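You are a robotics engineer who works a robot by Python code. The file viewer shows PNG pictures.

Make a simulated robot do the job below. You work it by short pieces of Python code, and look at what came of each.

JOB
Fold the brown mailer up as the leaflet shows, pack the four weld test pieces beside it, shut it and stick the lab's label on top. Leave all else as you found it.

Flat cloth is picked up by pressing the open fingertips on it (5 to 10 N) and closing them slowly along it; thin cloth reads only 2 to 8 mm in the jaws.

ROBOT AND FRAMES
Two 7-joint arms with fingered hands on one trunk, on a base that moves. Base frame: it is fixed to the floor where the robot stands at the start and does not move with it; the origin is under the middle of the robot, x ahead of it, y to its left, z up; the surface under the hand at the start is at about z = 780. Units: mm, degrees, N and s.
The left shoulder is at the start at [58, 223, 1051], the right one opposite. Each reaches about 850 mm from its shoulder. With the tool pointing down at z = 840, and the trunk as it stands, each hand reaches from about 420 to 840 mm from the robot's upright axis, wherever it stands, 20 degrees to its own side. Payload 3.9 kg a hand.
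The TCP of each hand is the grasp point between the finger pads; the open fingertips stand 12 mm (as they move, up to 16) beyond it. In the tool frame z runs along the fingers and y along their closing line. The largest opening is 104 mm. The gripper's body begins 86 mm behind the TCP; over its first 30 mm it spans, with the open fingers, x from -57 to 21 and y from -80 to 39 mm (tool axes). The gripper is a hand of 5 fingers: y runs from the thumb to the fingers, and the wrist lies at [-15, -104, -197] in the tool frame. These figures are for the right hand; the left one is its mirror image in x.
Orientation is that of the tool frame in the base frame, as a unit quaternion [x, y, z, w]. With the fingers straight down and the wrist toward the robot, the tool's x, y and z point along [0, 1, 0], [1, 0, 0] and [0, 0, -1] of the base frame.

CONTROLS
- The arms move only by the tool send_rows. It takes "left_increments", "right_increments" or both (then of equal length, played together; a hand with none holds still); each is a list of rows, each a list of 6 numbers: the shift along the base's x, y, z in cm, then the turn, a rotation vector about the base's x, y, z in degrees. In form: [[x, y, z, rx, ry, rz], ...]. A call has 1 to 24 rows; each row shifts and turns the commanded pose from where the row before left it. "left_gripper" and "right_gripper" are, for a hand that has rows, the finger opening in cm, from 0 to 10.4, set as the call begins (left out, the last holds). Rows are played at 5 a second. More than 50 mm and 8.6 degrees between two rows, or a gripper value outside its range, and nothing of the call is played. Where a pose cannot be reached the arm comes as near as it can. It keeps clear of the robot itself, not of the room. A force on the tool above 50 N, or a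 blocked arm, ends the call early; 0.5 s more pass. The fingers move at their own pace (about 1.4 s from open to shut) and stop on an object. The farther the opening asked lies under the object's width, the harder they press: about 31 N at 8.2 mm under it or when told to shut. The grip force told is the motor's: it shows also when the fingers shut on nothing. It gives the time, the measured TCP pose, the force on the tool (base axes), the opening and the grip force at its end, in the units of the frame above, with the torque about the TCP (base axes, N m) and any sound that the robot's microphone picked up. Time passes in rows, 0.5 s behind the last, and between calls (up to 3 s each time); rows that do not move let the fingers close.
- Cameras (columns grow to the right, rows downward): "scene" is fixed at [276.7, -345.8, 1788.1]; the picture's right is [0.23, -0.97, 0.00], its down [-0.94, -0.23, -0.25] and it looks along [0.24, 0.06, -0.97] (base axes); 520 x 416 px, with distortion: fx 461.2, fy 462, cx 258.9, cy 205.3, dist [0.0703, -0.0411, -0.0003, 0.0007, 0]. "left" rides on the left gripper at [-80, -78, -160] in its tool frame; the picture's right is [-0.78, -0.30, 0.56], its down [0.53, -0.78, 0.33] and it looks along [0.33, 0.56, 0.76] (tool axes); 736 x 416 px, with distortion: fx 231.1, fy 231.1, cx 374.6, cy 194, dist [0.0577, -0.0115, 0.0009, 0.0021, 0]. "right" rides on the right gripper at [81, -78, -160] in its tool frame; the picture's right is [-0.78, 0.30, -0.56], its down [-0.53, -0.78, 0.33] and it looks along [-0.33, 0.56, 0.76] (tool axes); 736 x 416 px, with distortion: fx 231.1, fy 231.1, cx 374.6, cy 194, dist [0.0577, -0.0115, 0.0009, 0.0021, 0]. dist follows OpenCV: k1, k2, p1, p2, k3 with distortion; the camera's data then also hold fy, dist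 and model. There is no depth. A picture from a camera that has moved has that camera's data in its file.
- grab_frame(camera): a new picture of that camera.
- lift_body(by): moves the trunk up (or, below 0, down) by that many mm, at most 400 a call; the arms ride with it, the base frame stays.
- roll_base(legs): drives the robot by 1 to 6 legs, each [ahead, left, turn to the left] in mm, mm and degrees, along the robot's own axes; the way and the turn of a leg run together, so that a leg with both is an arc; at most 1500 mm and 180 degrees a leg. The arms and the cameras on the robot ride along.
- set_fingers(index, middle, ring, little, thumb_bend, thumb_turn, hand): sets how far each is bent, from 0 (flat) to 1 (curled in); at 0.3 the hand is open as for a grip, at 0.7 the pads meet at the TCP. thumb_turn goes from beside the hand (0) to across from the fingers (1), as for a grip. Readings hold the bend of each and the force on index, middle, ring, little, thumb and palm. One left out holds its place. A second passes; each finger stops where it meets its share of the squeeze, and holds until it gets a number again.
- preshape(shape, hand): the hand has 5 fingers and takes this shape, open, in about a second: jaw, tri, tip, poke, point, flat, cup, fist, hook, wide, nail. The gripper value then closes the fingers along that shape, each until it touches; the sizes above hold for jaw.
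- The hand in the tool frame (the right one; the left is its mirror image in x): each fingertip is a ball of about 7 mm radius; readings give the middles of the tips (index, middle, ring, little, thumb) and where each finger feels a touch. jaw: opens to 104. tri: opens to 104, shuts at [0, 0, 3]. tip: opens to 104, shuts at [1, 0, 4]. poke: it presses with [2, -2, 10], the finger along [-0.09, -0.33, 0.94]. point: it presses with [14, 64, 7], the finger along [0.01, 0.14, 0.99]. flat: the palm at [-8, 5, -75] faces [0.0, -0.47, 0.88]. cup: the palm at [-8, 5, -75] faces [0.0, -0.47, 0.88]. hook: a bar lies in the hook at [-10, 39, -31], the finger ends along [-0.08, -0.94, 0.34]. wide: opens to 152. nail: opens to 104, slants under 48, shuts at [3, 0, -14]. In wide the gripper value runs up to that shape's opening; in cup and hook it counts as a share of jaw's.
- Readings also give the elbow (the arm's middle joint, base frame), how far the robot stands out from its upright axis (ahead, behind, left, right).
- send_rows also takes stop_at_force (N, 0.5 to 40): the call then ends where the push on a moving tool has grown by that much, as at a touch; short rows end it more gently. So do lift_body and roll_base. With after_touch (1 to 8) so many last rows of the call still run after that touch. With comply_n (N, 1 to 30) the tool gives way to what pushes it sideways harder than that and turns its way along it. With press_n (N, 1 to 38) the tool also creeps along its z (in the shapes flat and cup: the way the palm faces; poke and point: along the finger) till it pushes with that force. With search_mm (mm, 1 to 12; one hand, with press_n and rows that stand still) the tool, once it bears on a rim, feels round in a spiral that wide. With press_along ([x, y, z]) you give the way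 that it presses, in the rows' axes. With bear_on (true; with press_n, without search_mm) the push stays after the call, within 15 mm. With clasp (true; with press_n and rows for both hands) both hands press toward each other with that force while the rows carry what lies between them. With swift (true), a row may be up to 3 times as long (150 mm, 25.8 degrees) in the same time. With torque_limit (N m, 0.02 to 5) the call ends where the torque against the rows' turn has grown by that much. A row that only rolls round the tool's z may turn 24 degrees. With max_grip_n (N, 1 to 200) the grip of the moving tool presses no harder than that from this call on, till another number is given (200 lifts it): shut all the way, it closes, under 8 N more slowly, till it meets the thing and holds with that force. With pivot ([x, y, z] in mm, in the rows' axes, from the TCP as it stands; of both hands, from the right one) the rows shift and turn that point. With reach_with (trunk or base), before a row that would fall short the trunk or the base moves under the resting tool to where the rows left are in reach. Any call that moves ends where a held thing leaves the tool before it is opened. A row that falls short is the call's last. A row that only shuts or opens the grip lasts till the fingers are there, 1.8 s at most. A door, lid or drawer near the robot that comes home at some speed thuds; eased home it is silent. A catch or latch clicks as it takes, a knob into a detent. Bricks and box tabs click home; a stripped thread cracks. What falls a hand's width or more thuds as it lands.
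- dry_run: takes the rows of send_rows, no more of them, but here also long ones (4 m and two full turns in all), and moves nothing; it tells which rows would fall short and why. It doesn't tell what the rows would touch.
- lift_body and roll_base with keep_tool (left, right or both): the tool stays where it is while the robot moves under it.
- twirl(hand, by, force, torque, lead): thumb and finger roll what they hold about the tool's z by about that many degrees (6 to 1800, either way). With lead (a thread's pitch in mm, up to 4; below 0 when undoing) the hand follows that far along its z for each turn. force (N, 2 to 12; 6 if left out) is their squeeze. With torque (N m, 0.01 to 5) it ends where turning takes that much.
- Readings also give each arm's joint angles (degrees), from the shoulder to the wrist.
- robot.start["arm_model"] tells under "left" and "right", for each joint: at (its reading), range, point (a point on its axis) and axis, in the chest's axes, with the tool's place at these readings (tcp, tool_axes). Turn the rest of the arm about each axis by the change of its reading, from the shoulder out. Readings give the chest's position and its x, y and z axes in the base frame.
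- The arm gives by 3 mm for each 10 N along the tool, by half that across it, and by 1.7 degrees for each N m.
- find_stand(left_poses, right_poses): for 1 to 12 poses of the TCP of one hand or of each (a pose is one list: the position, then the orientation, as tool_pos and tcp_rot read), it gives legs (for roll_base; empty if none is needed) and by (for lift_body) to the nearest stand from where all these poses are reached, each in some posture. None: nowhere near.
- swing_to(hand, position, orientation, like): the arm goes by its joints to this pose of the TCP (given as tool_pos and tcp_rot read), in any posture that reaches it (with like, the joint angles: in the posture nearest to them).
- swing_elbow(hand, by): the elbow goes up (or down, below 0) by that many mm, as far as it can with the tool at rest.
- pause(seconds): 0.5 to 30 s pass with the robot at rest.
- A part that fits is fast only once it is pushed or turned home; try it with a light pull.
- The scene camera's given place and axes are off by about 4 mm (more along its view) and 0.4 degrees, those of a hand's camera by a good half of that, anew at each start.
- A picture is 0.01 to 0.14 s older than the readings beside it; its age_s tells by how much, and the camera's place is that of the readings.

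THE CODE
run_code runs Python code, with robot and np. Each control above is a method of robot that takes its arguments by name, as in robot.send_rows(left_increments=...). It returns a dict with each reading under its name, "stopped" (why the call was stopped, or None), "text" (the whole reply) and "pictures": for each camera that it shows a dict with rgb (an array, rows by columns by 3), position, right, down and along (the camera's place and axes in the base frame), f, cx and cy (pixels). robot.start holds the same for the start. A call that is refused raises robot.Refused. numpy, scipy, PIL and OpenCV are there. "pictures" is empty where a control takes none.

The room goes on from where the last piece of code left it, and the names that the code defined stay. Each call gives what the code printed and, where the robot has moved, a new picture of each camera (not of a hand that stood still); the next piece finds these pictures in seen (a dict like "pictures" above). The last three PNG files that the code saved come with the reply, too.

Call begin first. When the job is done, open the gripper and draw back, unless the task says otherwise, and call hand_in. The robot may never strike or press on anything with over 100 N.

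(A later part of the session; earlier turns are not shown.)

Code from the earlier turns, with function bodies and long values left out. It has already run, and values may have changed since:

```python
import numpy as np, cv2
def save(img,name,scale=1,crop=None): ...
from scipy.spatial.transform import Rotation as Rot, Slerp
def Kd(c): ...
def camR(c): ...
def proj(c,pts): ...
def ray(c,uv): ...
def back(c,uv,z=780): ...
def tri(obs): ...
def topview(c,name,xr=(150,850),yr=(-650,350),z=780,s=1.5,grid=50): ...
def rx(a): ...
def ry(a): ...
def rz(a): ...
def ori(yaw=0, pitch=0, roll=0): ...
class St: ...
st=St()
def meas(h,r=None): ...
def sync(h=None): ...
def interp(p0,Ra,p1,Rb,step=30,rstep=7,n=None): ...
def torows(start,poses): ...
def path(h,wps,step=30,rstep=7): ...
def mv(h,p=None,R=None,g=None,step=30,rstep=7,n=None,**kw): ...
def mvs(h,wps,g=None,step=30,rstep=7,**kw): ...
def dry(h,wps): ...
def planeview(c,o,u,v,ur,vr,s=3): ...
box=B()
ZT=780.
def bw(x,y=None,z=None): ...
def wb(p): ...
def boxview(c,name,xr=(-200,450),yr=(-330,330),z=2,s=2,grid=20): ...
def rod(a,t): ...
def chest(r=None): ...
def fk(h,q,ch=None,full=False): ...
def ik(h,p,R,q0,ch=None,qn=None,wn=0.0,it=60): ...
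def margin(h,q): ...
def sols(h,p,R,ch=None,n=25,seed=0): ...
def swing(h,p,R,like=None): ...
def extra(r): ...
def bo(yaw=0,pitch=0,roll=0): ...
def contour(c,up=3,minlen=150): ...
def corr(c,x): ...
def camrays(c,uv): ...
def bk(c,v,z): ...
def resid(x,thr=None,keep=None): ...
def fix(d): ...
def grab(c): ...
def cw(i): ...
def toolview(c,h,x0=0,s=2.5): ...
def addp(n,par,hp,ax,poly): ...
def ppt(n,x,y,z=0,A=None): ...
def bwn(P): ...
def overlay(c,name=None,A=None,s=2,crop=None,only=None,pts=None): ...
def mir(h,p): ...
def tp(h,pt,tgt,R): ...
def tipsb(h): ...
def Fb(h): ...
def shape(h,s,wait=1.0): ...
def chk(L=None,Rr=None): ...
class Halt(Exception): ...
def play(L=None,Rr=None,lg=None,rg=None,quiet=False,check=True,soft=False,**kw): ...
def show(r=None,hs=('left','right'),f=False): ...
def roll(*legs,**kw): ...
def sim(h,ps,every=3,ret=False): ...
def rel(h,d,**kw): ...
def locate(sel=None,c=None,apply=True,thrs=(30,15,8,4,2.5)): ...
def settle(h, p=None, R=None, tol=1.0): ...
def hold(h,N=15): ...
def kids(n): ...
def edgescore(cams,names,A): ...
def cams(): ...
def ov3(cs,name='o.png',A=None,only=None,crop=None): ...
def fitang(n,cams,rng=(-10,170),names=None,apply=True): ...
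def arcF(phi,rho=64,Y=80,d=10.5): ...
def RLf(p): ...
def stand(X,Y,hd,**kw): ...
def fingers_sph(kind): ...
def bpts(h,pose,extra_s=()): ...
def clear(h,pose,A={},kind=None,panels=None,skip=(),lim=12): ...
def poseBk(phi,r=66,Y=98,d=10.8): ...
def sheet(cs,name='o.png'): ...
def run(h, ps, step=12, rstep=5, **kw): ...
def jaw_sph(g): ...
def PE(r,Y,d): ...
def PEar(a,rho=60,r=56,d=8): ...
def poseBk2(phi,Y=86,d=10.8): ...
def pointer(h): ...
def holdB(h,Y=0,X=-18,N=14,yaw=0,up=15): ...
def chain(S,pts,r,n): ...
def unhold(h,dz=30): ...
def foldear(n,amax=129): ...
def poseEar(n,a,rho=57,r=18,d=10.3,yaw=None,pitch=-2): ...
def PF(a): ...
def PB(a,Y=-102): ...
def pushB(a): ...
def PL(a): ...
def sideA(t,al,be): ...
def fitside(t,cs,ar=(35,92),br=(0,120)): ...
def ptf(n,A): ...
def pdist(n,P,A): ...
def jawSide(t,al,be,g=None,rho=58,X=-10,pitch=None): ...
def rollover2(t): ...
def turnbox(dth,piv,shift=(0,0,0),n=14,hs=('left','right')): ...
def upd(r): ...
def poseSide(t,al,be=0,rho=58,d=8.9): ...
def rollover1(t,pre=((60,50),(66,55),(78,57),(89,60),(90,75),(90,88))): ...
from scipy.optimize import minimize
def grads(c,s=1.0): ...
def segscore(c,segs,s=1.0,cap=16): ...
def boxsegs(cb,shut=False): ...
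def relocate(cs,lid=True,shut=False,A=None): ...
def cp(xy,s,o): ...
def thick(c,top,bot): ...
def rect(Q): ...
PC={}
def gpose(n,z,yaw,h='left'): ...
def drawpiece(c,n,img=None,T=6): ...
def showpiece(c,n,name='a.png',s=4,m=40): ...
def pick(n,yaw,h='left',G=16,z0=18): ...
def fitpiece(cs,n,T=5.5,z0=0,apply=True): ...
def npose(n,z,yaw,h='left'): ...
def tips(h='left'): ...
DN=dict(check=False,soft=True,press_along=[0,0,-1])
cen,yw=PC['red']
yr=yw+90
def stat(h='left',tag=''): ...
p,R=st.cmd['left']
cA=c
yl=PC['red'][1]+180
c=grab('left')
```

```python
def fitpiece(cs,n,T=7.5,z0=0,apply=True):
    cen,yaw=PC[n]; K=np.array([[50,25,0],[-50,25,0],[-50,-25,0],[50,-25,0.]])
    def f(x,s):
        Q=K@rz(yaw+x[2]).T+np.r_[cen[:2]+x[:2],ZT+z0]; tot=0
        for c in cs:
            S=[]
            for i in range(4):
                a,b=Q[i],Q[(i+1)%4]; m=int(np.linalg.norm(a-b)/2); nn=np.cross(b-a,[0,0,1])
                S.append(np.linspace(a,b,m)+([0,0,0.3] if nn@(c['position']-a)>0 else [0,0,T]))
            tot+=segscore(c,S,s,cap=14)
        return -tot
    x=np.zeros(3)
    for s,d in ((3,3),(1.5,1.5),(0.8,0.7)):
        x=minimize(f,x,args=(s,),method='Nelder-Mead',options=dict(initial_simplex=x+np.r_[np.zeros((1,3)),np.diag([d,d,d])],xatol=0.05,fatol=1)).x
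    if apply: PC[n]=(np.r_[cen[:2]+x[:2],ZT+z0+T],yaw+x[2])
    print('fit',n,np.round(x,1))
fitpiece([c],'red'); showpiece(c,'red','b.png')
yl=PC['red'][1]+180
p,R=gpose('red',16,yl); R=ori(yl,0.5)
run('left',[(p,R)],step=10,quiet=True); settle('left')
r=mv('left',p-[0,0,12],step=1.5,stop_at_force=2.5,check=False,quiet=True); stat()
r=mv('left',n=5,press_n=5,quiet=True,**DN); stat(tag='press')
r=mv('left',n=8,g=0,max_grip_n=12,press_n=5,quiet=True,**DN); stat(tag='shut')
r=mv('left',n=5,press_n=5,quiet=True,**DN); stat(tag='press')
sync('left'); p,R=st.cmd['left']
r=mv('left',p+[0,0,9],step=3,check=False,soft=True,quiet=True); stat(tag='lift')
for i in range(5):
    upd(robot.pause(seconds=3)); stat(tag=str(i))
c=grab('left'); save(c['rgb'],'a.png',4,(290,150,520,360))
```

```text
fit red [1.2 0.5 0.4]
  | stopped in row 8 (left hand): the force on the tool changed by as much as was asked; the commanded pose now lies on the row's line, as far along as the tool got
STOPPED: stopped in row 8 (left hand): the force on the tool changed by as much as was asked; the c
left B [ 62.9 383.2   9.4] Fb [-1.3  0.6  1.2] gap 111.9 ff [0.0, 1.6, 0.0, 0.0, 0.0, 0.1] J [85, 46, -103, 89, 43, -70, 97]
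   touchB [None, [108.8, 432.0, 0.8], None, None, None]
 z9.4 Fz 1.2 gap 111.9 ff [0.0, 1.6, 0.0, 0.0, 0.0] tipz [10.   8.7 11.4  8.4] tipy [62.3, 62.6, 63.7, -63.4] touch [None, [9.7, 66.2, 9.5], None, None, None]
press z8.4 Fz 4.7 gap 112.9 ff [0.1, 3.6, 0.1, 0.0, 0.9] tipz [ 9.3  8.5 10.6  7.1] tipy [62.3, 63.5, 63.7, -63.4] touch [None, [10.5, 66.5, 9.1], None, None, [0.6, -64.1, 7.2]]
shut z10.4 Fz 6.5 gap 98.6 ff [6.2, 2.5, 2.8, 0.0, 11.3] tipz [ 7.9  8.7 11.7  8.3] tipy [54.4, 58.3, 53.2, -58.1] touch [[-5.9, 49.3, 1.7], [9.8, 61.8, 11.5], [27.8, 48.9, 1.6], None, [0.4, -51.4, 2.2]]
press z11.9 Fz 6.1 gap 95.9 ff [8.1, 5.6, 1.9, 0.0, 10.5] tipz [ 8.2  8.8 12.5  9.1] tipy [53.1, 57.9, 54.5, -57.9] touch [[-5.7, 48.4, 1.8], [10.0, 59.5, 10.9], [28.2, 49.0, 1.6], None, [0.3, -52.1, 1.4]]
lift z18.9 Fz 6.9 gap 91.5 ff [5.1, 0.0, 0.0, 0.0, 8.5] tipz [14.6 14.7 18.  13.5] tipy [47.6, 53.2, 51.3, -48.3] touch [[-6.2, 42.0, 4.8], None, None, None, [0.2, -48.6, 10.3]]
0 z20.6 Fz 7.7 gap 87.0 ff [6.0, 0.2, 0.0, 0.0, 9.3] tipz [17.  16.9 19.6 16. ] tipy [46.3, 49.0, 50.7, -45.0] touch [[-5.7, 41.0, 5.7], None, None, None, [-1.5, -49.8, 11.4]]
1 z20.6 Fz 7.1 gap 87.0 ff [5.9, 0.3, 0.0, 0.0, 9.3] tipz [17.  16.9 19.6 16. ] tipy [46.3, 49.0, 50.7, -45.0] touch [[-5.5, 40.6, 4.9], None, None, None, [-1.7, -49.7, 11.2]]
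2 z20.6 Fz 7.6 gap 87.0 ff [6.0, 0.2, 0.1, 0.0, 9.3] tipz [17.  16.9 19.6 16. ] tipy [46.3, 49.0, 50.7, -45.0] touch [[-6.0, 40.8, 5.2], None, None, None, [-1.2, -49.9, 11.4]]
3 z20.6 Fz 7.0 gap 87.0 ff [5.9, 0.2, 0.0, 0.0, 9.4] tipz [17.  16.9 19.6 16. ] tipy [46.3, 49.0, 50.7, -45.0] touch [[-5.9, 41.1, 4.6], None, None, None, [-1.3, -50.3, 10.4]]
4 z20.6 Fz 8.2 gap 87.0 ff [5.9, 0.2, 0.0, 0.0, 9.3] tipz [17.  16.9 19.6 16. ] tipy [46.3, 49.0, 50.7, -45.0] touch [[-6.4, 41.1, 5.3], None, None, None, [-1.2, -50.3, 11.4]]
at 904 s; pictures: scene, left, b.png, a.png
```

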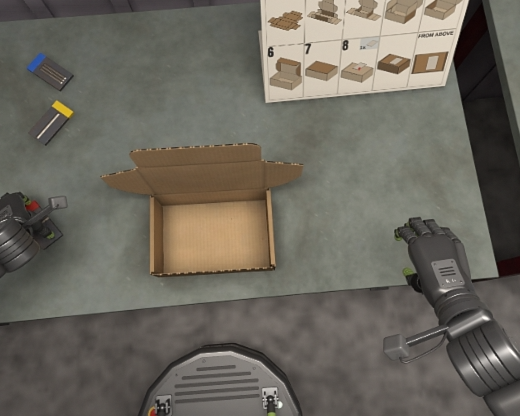

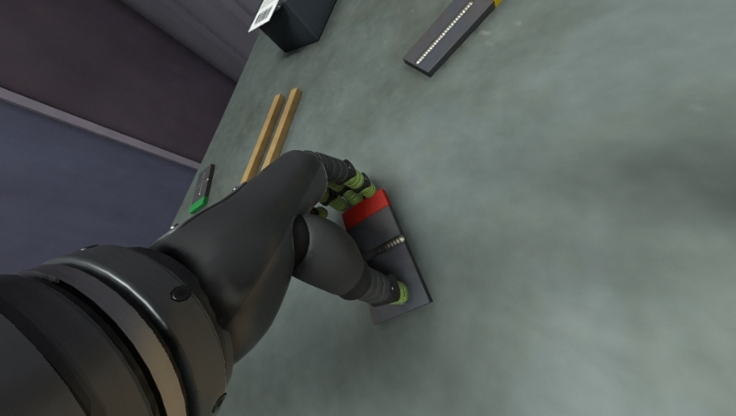

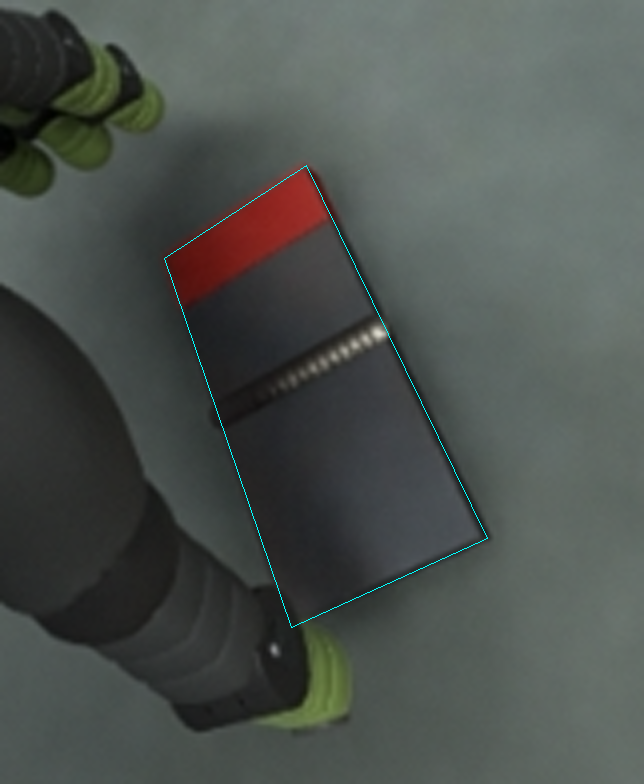

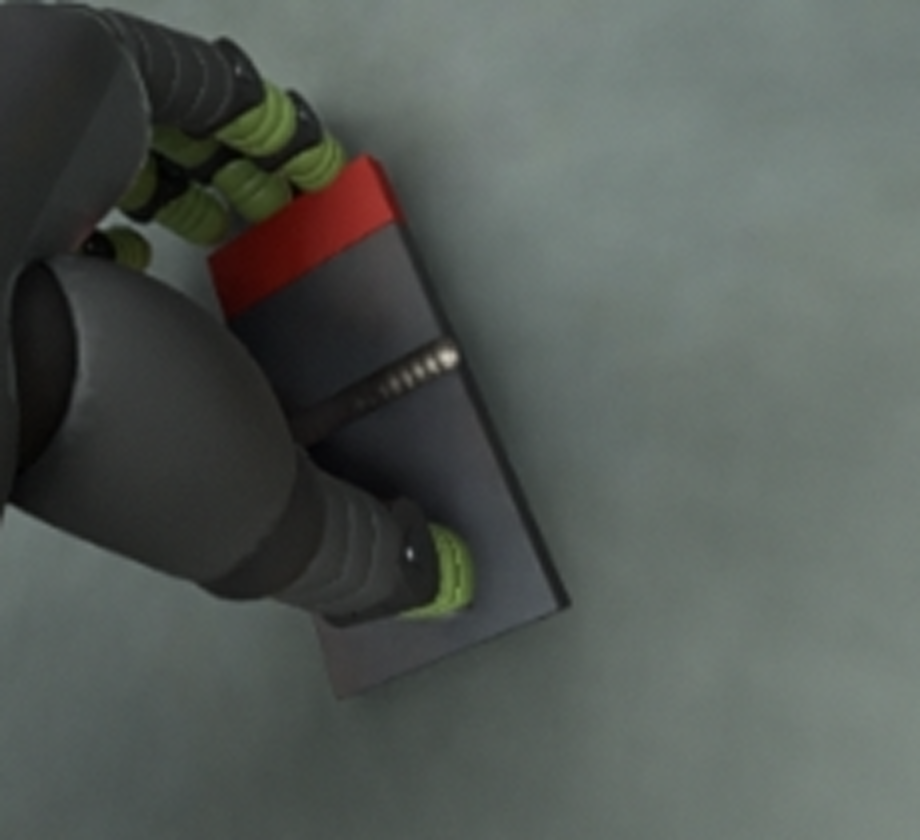

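```python
p,R=meas('left'); sync('left')
r=mv('left',p+[0,0,3],n=8,g=116,check=False,soft=True,quiet=True); stat()
r=run('left',[(np.r_[p[:2],ZT+60],None)],step=10,quiet=True); 
shape('left','nail',0.5)
c=grab('left'); fitpiece([c],'red'); fitpiece([c],'red'); showpiece(c,'red','b.png')
yr=PC['red'][1]+90
r=run('left',[npose('red',40,yr)],step=20,lg=56); settle('left')
c=grab('left'); fitpiece([c],'red'); showpiece(c,'red')
```

```text
z20.6 Fz 1.0 gap 117.2 ff [0.1, 0.1, 0.0, 0.0, 0.0] tipz [22.  21.1 24.9 22.3] tipy [65.2, 65.4, 66.0, -65.2] touch []
  off cmd left [-1.   1.1 -4.3] 0.7
fit red [-1.6  2.1 -1. ]
fit red [-6.7 -8.8 -0.1]
left B [ 48.5 381.5  36.1] Fb [ 0.3 -0.3  0.2] gap 55.2 ff [0.1, 0.0, 0.1, 0.0, 0.0, 0.0] J [82, 56, -93, 74, 115, -47, -50]
  off cmd left [-0.9  0.3 -3.9] 0.7
fit red [0.3 0.3 0.7]
at 917 s; pictures: scene, left, b.png, a.png
```

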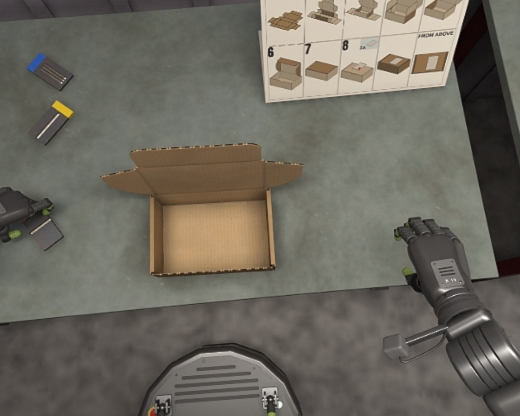

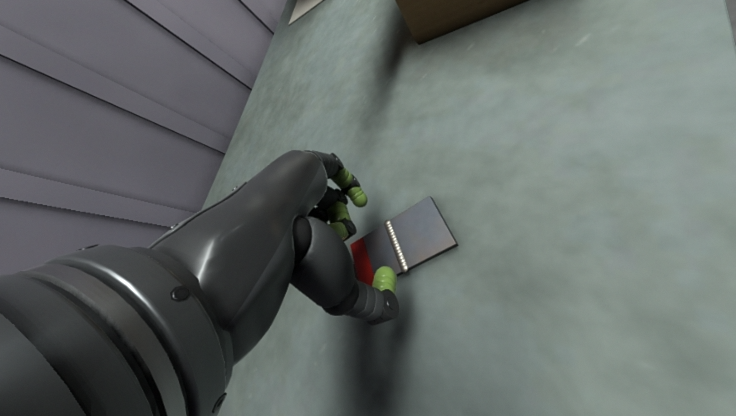

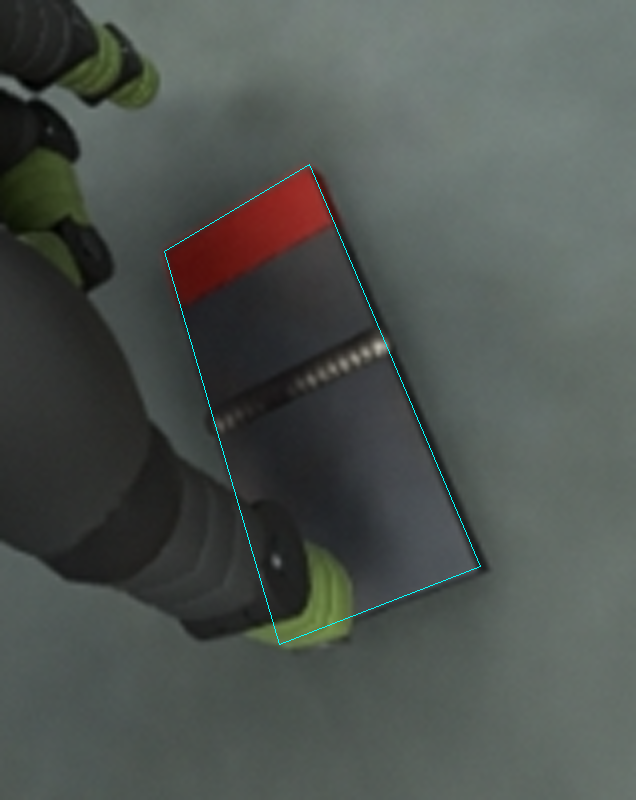

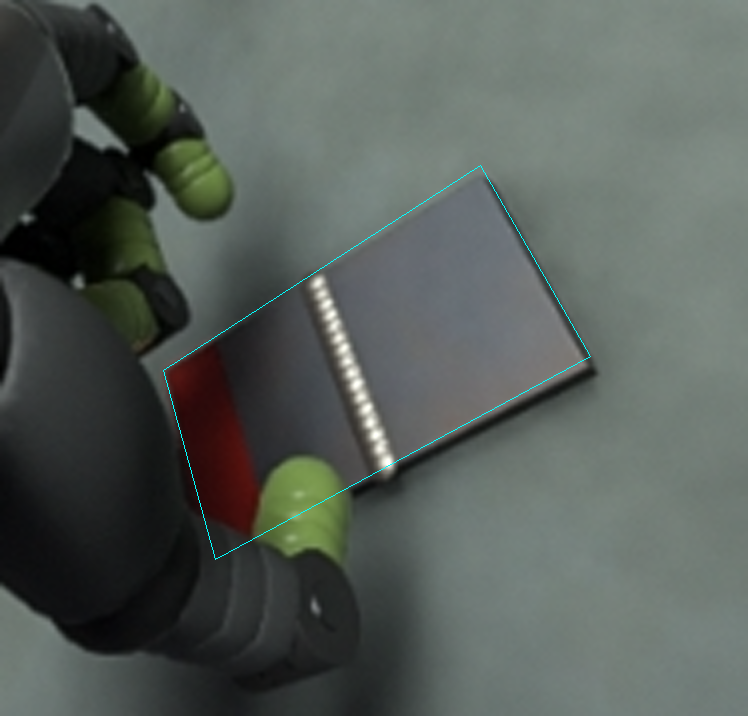

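```python
def nailpick(n,yaw,G=8,z0=0,off=(0,-0.8),P=4):
    p,R=npose(n,10+z0,yaw); p=p+R@np.array([off[0],off[1],0]); R=ori(yaw,0.7)
    run('left',[(p,R)],step=10,lg=56,quiet=True); settle('left')
    r=mv('left',p-[0,0,16],step=1.5,stop_at_force=2.5,check=False,quiet=True); stat(tag='touch')
    r=mv('left',n=4,press_n=P,quiet=True,**DN); stat(tag='press')
    r=mv('left',n=6,g=50,max_grip_n=G,press_n=P,quiet=True,**DN); stat(tag='50')
    r=mv('left',n=3,press_n=P,quiet=True,**DN)
    r=mv('left',n=7,g=0,max_grip_n=G,press_n=P,quiet=True,**DN); stat(tag='shut')
    r=mv('left',n=3,press_n=P,quiet=True,**DN); stat(tag='press')
    sync('left'); p,R=st.cmd['left']
    r=mv('left',p+[0,0,9],step=3,check=False,soft=True,quiet=True); stat(tag='lift')
yr=PC['red'][1]+90
nailpick('red',yr)
for i in range(4):
    upd(robot.pause(seconds=4)); stat(tag=str(i))
c=grab('left'); save(c['rgb'],'a.png',4,(290,150,520,360))
```

```text
| stopped in row 9 (left hand): the force on the tool changed by as much as was asked; the commanded pose now lies on the row's line, as far along as the tool got
STOPPED: stopped in row 9 (left hand): the force on the tool changed by as much as was asked; the c
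left B [ 48.5 380.7   0.5] Fb [ 0.7 -0.3  0. ] gap 55.2 ff [0.1, 0.1, 0.1, 0.0, 0.2, 0.0] J [79, 54, -94, 71, 118, -43, -52]
touch z0.5 Fz 0.0 gap 55.2 ff [0.1, 0.1, 0.1, 0.0, 0.2] tipz [ 8.4 46.9 56.5  8.9] tipy [34.8, -4.3, -7.1, -36.2] touch []
press z-1.2 Fz 5.1 gap 55.5 ff [0.0, 0.0, 0.0, 0.1, 5.1] tipz [ 6.8 45.2 54.9  8.8] tipy [34.8, -4.3, -7.1, -36.3] touch [None, None, None, None, [2.8, -33.2, -0.5]]
50 z-3.8 Fz 2.9 gap 51.4 ff [5.9, 0.0, 0.0, 0.0, 5.5] tipz [ 7.  54.1 61.3  7.8] tipy [29.7, -3.0, -4.2, -31.1] touch [[-2.0, 26.2, -9.1], None, None, None, [1.6, -24.3, -9.5]]
shut z-4.0 Fz 5.3 gap 50.0 ff [7.1, 0.0, 0.1, 0.1, 7.7] tipz [ 8.4 54.1 60.6  9. ] tipy [30.3, -2.7, -4.0, -30.7] touch [[-1.7, 25.9, -8.7], None, None, None, [1.0, -24.7, -9.8]]
press z-4.0 Fz 3.7 gap 50.1 ff [6.5, 0.0, 0.0, 0.0, 7.5] tipz [ 8.4 54.1 60.6  9. ] tipy [30.3, -2.7, -4.0, -30.7] touch [[-1.9, 25.6, -9.3], None, None, None, [-0.3, -25.2, -10.7]]
lift z1.9 Fz 0.4 gap 50.3 ff [3.0, 0.0, 0.0, 0.0, 3.9] tipz [14.5 60.  66.5 13.7] tipy [28.2, -2.7, -4.0, -29.9] touch [[2.8, 24.6, -6.0], None, None, None, [1.7, -26.0, -6.3]]
0 z1.9 Fz -0.4 gap 50.5 ff [3.9, 0.0, 0.0, 0.1, 4.5] tipz [14.5 60.4 66.4 13.7] tipy [28.2, -2.7, -4.0, -29.9] touch [[3.1, 25.3, -6.3], None, None, None, [2.1, -24.8, -6.3]]
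1 z2.0 Fz 0.2 gap 50.5 ff [3.8, 0.1, 0.2, 0.1, 3.8] tipz [14.6 60.5 66.6 13.8] tipy [28.2, -2.7, -4.0, -29.9] touch [[3.2, 25.4, -5.8], None, None, None, [3.5, -25.6, -6.3]]
2 z2.0 Fz -1.8 gap 50.5 ff [3.8, 0.0, 0.0, 0.0, 3.7] tipz [14.6 60.5 66.6 13.8] tipy [28.2, -2.7, -4.0, -29.9] touch [[2.9, 25.3, -6.2], None, None, None, [3.1, -25.4, -6.4]]
3 z2.0 Fz -0.5 gap 50.5 ff [3.9, 0.0, 0.0, 0.1, 3.8] tipz [14.6 60.5 66.6 13.8] tipy [28.2, -2.7, -4.0, -29.9] touch [[3.3, 25.1, -5.5], None, None, None, [3.1, -25.3, -5.8]]
at 946 s; pictures: scene, left, a.png
```

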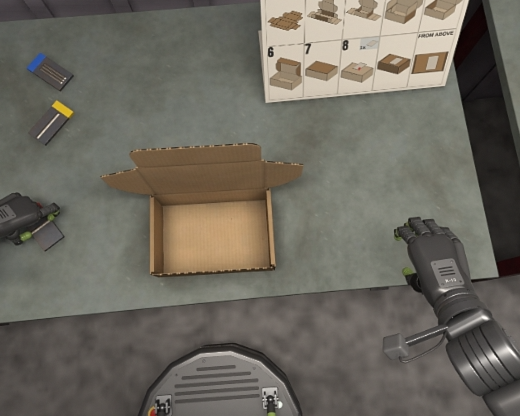

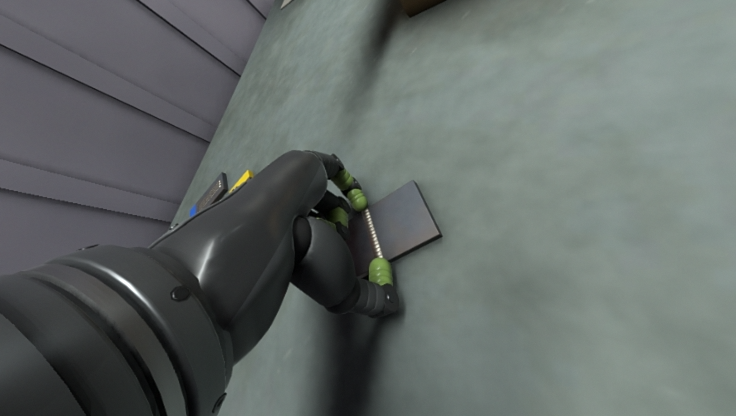

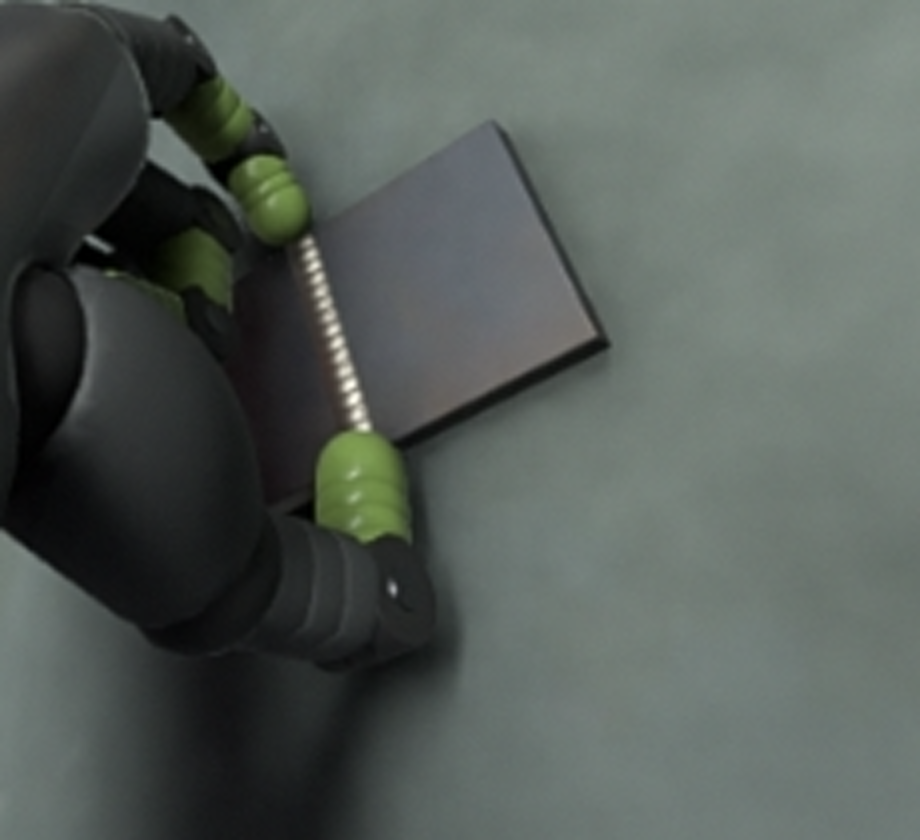

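```python
def letgo(z=40,g=58):
    p,R=meas('left'); sync('left')
    r=mv('left',n=5,g=g,check=False,soft=True,quiet=True)
    r=run('left',[(np.r_[p[:2],ZT+z],None)],step=12,quiet=True)
p,R=meas('left'); sync('left'); mv('left',p+[0,0,1.5],n=1,check=False,quiet=True,soft=True)
letgo(); c=grab('left'); fitpiece([c],'red')
yr=PC['red'][1]+90
nailpick('red',yr,G=18)
for i in range(3):
    upd(robot.pause(seconds=4)); stat(tag=str(i))
c=grab('left'); save(c['rgb'],'a.png',4,(290,150,520,360))
```

```text
fit red [ 1.4  0.9 -0.5]
  | stopped in row 9 (left hand): the force on the tool changed by as much as was asked; the commanded pose now lies on the row's line, as far along as the tool got
STOPPED: stopped in row 9 (left hand): the force on the tool changed by as much as was asked; the c
left B [ 52.1 381.3   1.3] Fb [0.5 0.8 0.2] gap 56.0 ff [0.1, 0.1, 0.1, 0.0, 0.0, 0.0] J [78, 53, -93, 70, 117, -44, -53]
touch z1.3 Fz 0.2 gap 56.0 ff [0.1, 0.1, 0.1, 0.0, 0.0] tipz [ 9.5 48.5 56.6  9.5] tipy [35.0, -3.7, -7.8, -36.0] touch []
press z0.8 Fz 4.3 gap 55.8 ff [0.3, 0.0, 0.1, 0.1, 4.4] tipz [ 9.  48.  56.2 10.1] tipy [35.0, -3.7, -7.8, -36.4] touch [None, None, None, None, [3.9, -33.9, -0.2]]
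50 z-3.7 Fz 4.4 gap 51.7 ff [6.8, 0.0, 0.0, 0.0, 6.6] tipz [ 7.7 55.6 61.   7. ] tipy [29.7, -3.2, -4.6, -31.3] touch [[-1.6, 25.4, -8.2], None, None, None, [0.6, -24.3, -10.0]]
shut z-5.3 Fz 4.0 gap 49.9 ff [15.4, 0.0, 0.1, 0.1, 16.6] tipz [ 7.4 54.  59.9  8.7] tipy [29.3, -3.2, -3.8, -29.9] touch [[-0.7, 24.5, -11.0], None, None, None, [-0.4, -25.3, -11.5]]
press z-5.3 Fz 4.3 gap 49.9 ff [15.4, 0.0, 0.1, 0.1, 16.6] tipz [ 7.4 54.  59.9  8.7] tipy [29.3, -3.2, -3.8, -29.9] touch [[-1.4, 25.0, -11.0], None, None, None, [0.2, -26.0, -11.4]]
lift z1.7 Fz -3.2 gap 50.7 ff [13.3, 0.0, 0.0, 0.0, 13.0] tipz [14.4 61.  66.9 13.8] tipy [29.3, -3.2, -3.8, -30.5] touch [[-0.8, 24.9, -12.6], None, None, None, [-1.2, -25.1, -12.9]]
0 z2.4 Fz -2.3 gap 50.7 ff [13.2, 0.1, 0.0, 0.0, 13.1] tipz [15.1 61.7 67.6 14.5] tipy [29.3, -3.2, -3.8, -30.5] touch [[-0.7, 25.3, -12.0], None, None, None, [-1.5, -24.7, -13.2]]
1 z2.4 Fz -2.8 gap 50.5 ff [14.1, 0.1, 0.0, 0.0, 14.0] tipz [14.6 61.7 67.6 14.5] tipy [29.9, -3.2, -3.8, -30.5] touch [[-0.9, 25.4, -10.7], None, None, None, [-0.9, -24.1, -12.7]]
2 z2.4 Fz -3.3 gap 50.5 ff [14.2, 0.0, 0.0, 0.0, 13.9] tipz [14.6 61.7 67.6 14.5] tipy [29.9, -3.2, -3.8, -30.5] touch [[-0.9, 26.4, -12.8], None, None, None, [-0.8, -24.5, -11.8]]
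at 973 s; pictures: scene, left, a.png
```

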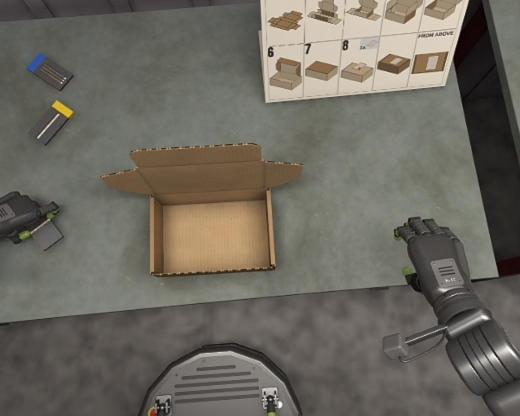

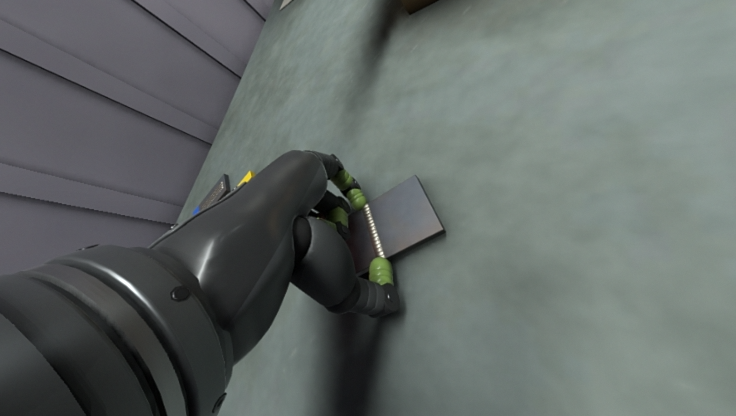

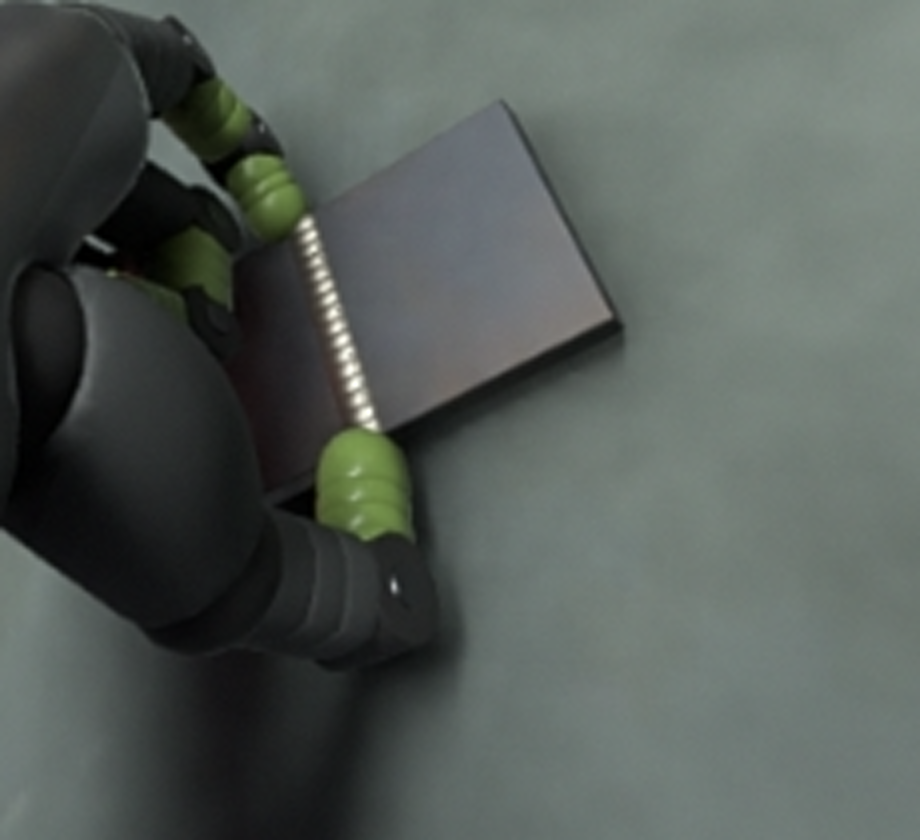

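```python
cH=c; sync('left'); p,R=st.cmd['left']
W=[]
for k in range(2):
    W+=[(p+[0,0,8],None,1),(p,None,1),(p+[0,0,8],None,1),(p,None,1),(p+[25,-10,2],None,1),(p+[50,-20,2],None,1),(p+[25,-10,2],None,1),(p+[0,0,2],None,1)]
r=play(L=path('left',W),soft=True,quiet=True); print(r['stopped']); stat()
if not r['stopped']:
    r=play(L=path('left',[(bw(20,330,4),bo(-90,0.7)),(bw(-5,250,4),None)],20,5),soft=True,quiet=True); print(r['stopped']); stat()
    upd(robot.pause(seconds=5)); stat()
c=grab('left'); save(np.hstack([cH['rgb'][150:330,320:480],c['rgb'][150:330,320:480]]),'a.png',4)
```

```text
None
 z3.5 Fz -3.4 gap 46.6 ff [13.3, 0.0, 0.1, 0.0, 12.9] tipz [15.9 62.8 68.7 15.5] tipy [28.9, -3.2, -3.8, -30.9] touch [[-0.8, 25.0, -12.1], None, None, None, [-0.2, -25.2, -11.6]]
None
 z3.2 Fz -2.9 gap 41.8 ff [14.7, 0.0, 0.1, 0.0, 16.0] tipz [16.4 62.4 68.1 15.4] tipy [28.8, -3.2, -3.8, -29.8] touch [[2.5, 25.3, -9.3], None, None, None, [0.9, -25.3, -5.7]]
 z3.5 Fz -2.2 gap 46.3 ff [16.2, 0.0, 0.0, 0.1, 17.1] tipz [16.5 62.7 68.4 16.9] tipy [30.5, -3.2, -3.8, -28.3] touch [[1.3, 26.1, -9.0], None, None, None, [1.9, -23.9, -6.0]]
at 986 s; pictures: scene, left, a.png
```

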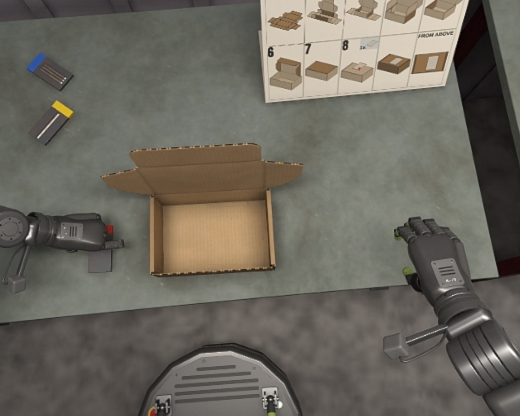

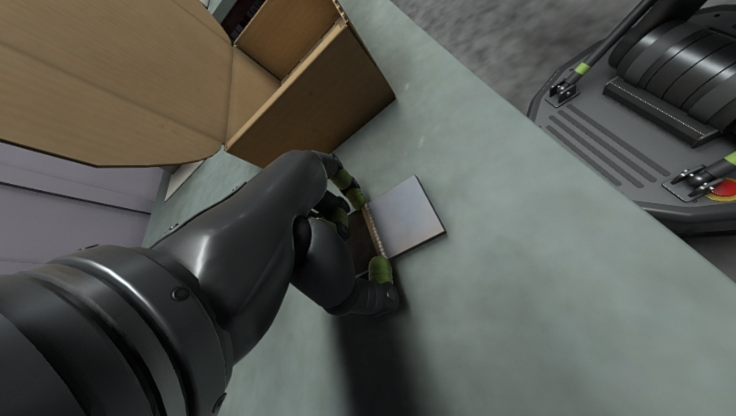

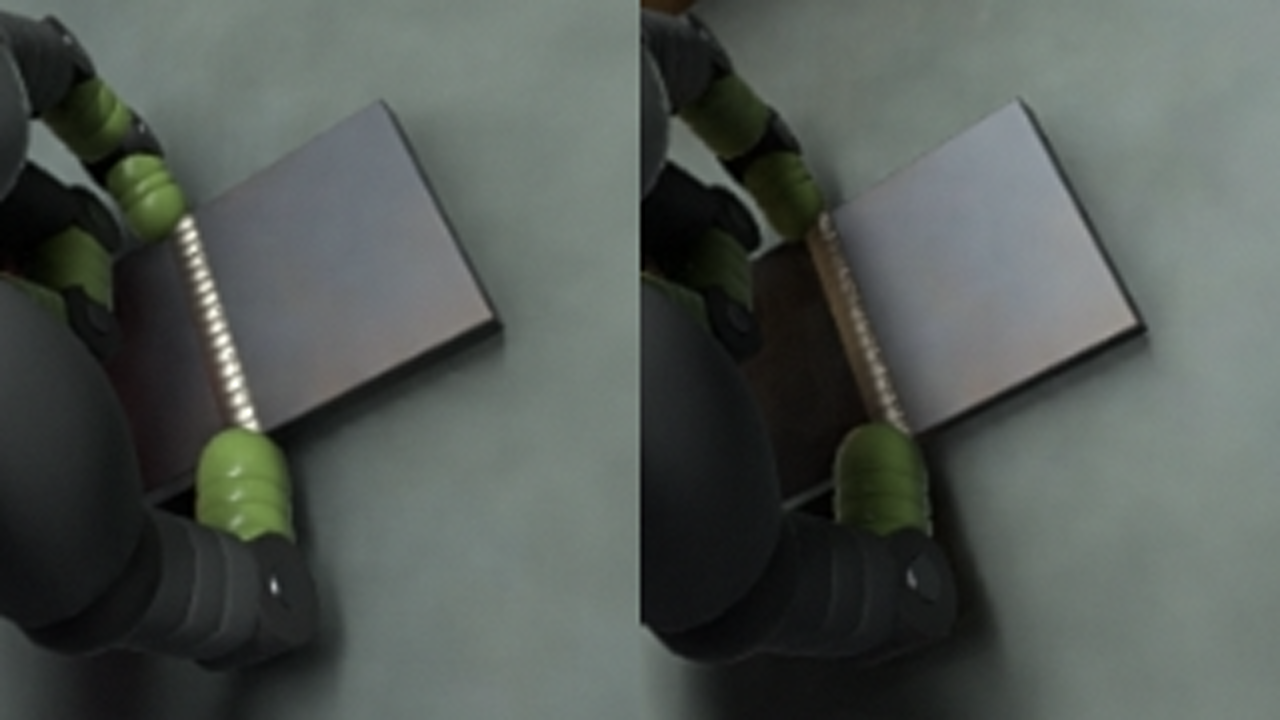

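```python
def setdown(z=-4.0,g=58,up=45):
    sync('left'); p,R=st.cmd['left']
    r=mv('left',np.r_[p[:2],ZT+z],step=2,check=False,soft=True,quiet=True); stat(tag='down')
    sync('left'); p,R=st.cmd['left']
    r=mv('left',p+[0,0,5],n=3,g=g,check=False,soft=True,quiet=True); r=mv('left',n=2,check=False,soft=True,quiet=True); stat(tag='open')
    r=run('left',[(np.r_[p[:2],ZT+up],None)],step=12,quiet=True)
p,R=meas('left'); PC['red']=(np.r_[p[:2],ZT+8],box.th+180)
setdown(); c=grab('left'); fitpiece([c],'red'); showpiece(c,'red'); print(wb(PC['red'][0]),PC['red'][1]-box.th)
def P7(p,R): return [float(v) for v in p]+[float(v) for v in Rot.from_matrix(R).as_quat()]
for nm,ps in (('blue',[npose('blue',0,PC['blue'][1]+90),npose('blue',60,PC['blue'][1]+90),(bw(150,330,5),bo(-60))]),('yellow',[npose('yellow',0,PC['yellow'][1]-90),(bw(100,330,5),bo(0))]),('yellow2',[npose('yellow',0,PC['yellow'][1]+90),(bw(-5,250,15),bo(-90))])):
    r=robot.find_stand(left_poses=[P7(*q) for q in ps]); print(nm,r['text'] if r else r)
```

```text
down z-0.3 Fz 3.6 gap 46.3 ff [17.2, 0.0, 0.0, 0.0, 22.0] tipz [13.3 58.9 64.7 14.1] tipy [31.3, -3.2, -3.8, -27.5] touch [[1.0, 26.7, -10.1], None, None, None, [1.7, -23.7, -7.5]]
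open z2.7 Fz 2.6 gap 59.0 ff [2.7, 0.1, 0.1, 0.1, 0.0] tipz [ 7.9 57.2 64.7 10. ] tipy [36.4, -3.8, -6.3, -36.3] touch [[-4.3, 36.3, 4.1], None, None, None, None]
  off cmd left [-1.4  1.1 -5.3] 0.2
fit red [ 0.2 -2.3  0.6]
[ -6.98193661 247.82184407   7.5       ] 180.57793895875787
blue legs: [[300.0, 75.0, 0.0]]
by: -100.0
yellow legs: [[225.0, 0.0, 0.0]]
by: 0.0
yellow2 legs: [[375.0, 150.0, 0.0], [0.0, 0.0, -15.0]]
by: 100.0
at 990 s; pictures: scene, left, a.png
```

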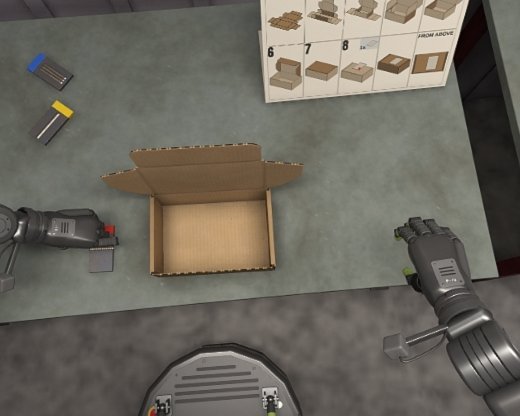

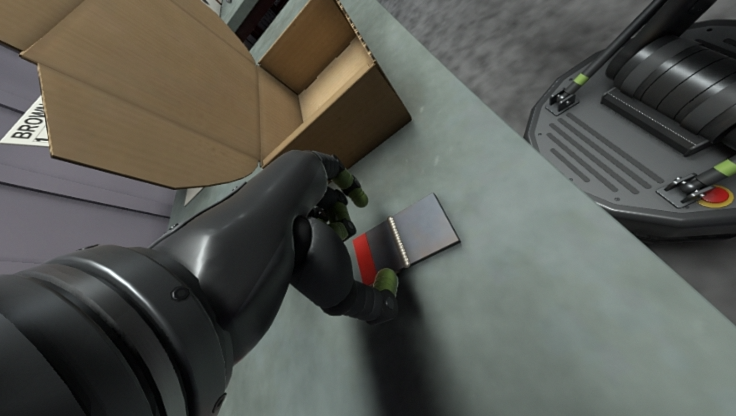

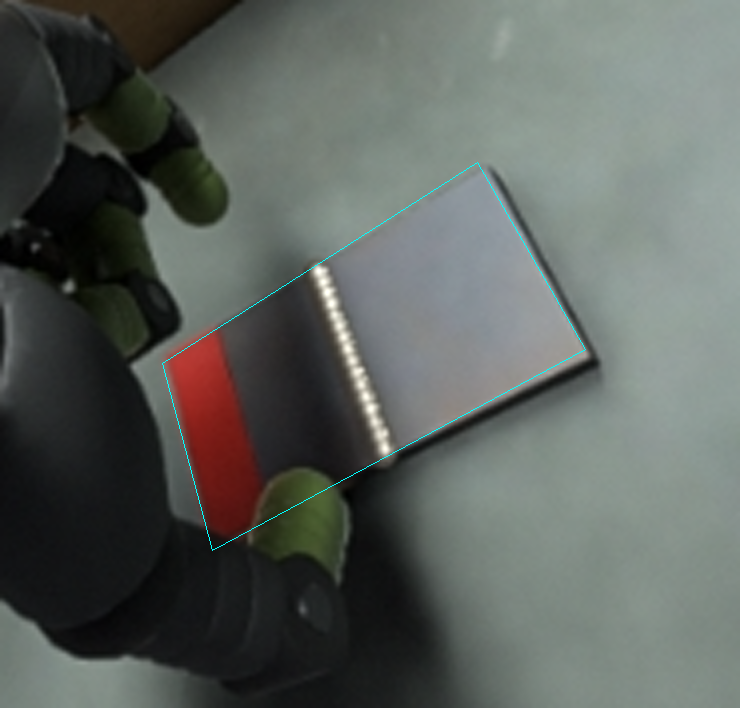

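```python
def stand2(X,Y,hd,**kw):   # turn first, then shift
    x,y,a=st.r['robot x, y, heading']; turn=box.th+hd-a; t=bw(X,Y,0)[:2]-[x,y]; d=rz(-(a+turn))[:2,:2]@t
    return roll(*(([[0,0,turn]] if abs(turn)>1 else [])+[[d[0],d[1],0]]),**kw)
r=run('left',[(bw(-7,300,100),None),(bw(90,420,110),bo(-55,0))],step=25)
stand2(-375,130,-35,keep_tool='left'); show()
yb=PC['blue'][1]+90
for nm,ps in (('blue',[npose('blue',60,yb),npose('blue',-5,yb),(bw(330,470,0),bo(-50)),(bw(120,400,0),bo(-70)),(bw(-7,248,5),bo(-90)),(bw(-7,248,125),None),(bw(-5,-38,125),None),(bw(-5,-38,10),None)]),('yel-128',[npose('yellow',60,PC['yellow'][1]+90),npose('yellow',-5,PC['yellow'][1]+90),(bw(-7,248,5),bo(-90))]),('yel+52',[npose('yellow',60,PC['yellow'][1]-90),npose('yellow',-5,PC['yellow'][1]-90)])):
    print(nm,chk(path('left',ps,30,7),None))
```

```text
left B [ 89.9 419.4 104.3] Fb [0.1 0.5 0.5] gap 58.1 ff [0.0, 0.0, 0.1, 0.0, 0.0, 0.0] J [88, 50, -88, 56, 119, -62, -58]
  off cmd left [ 0.1 -0.6 -5.7] 0.3
robot [28.3, -187.5, -18.5] [-372.  131.    0.] None
left B [ 90.2 421.6 105.7] Fb [0.3 0.  1.1] gap 58.1 ff [0.1, 0.1, 0.0, 0.1, 0.0, 0.1] J [79, 131, -95, 120, 118, -41, -47]
right B [-262.9 -441.6  240.3] Fb [-0.4  0.7 -0.1] gap 45.7 ff [0.0, 0.1, 0.1, 0.0, 0.0, 0.0] J [47, 105, -40, 127, 74, -40, 35]
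DRY: left hand would fall short: row 19 (row 19: joint 4 at its end (1 is at the shoulder); short by 64.0 mm and 0.0 degrees; another posture of the arm reaches the last pose; with reach_with the robot looks for a place from which the rows are in reach)
left fingertips at the last pose, as now bent (base frame): [[440.0, -278.0, 795.0], [437.0, -237.0, 836.0], [452.0, -230.0, 844.0], [463.0, -225.0, 851.0], [419.0, -208.0, 797.0]]
blue False
yel-128 True
yel+52 True
at 1002 s; pictures: scene, right, left
```

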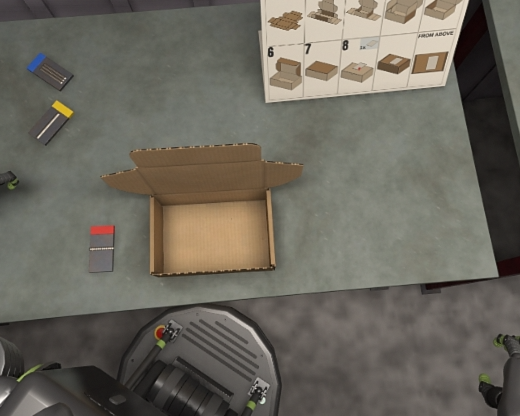

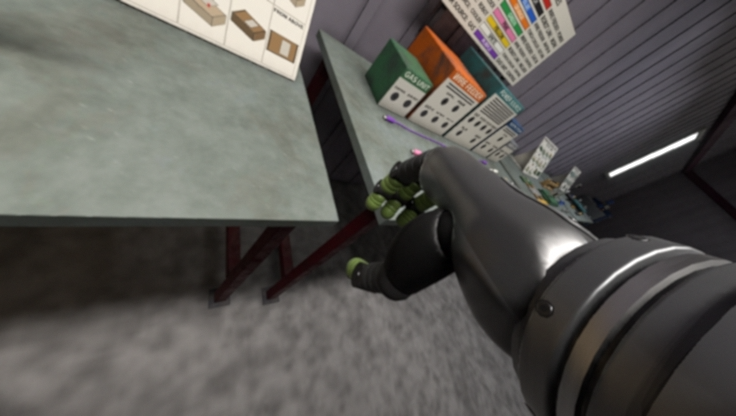

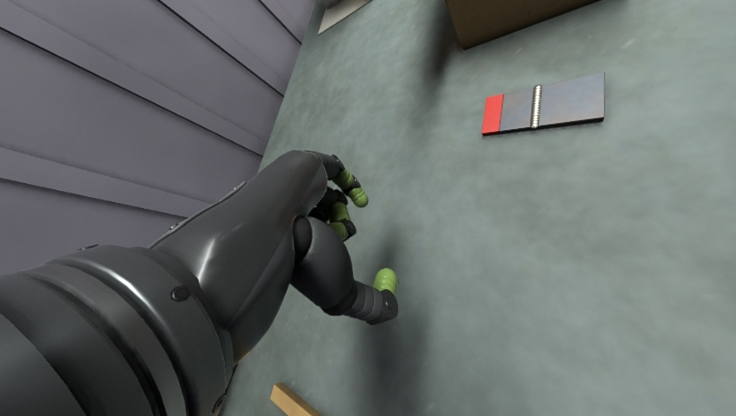

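```python
yy=PC['yellow'][1]+90
r=run('left',[npose('yellow',45,yy)],step=25,lg=56); settle('left')
c=grab('left'); fitpiece([c],'yellow'); showpiece(c,'yellow'); print(wb(PC['yellow'][0]),PC['yellow'][1]-box.th)
```

```text
left B [294.  367.7  43.2] Fb [0.7 0.5 0.9] gap 56.1 ff [0.1, 0.0, 0.0, 0.0, 0.0, 0.1] J [82, 64, -99, 32, 134, -98, -128]
fit yellow [ 0.4 -1.1 -1.6]
[293.16935916 367.16504323   7.5       ] 140.50919033510272
at 1007 s; pictures: scene, left, a.png
```

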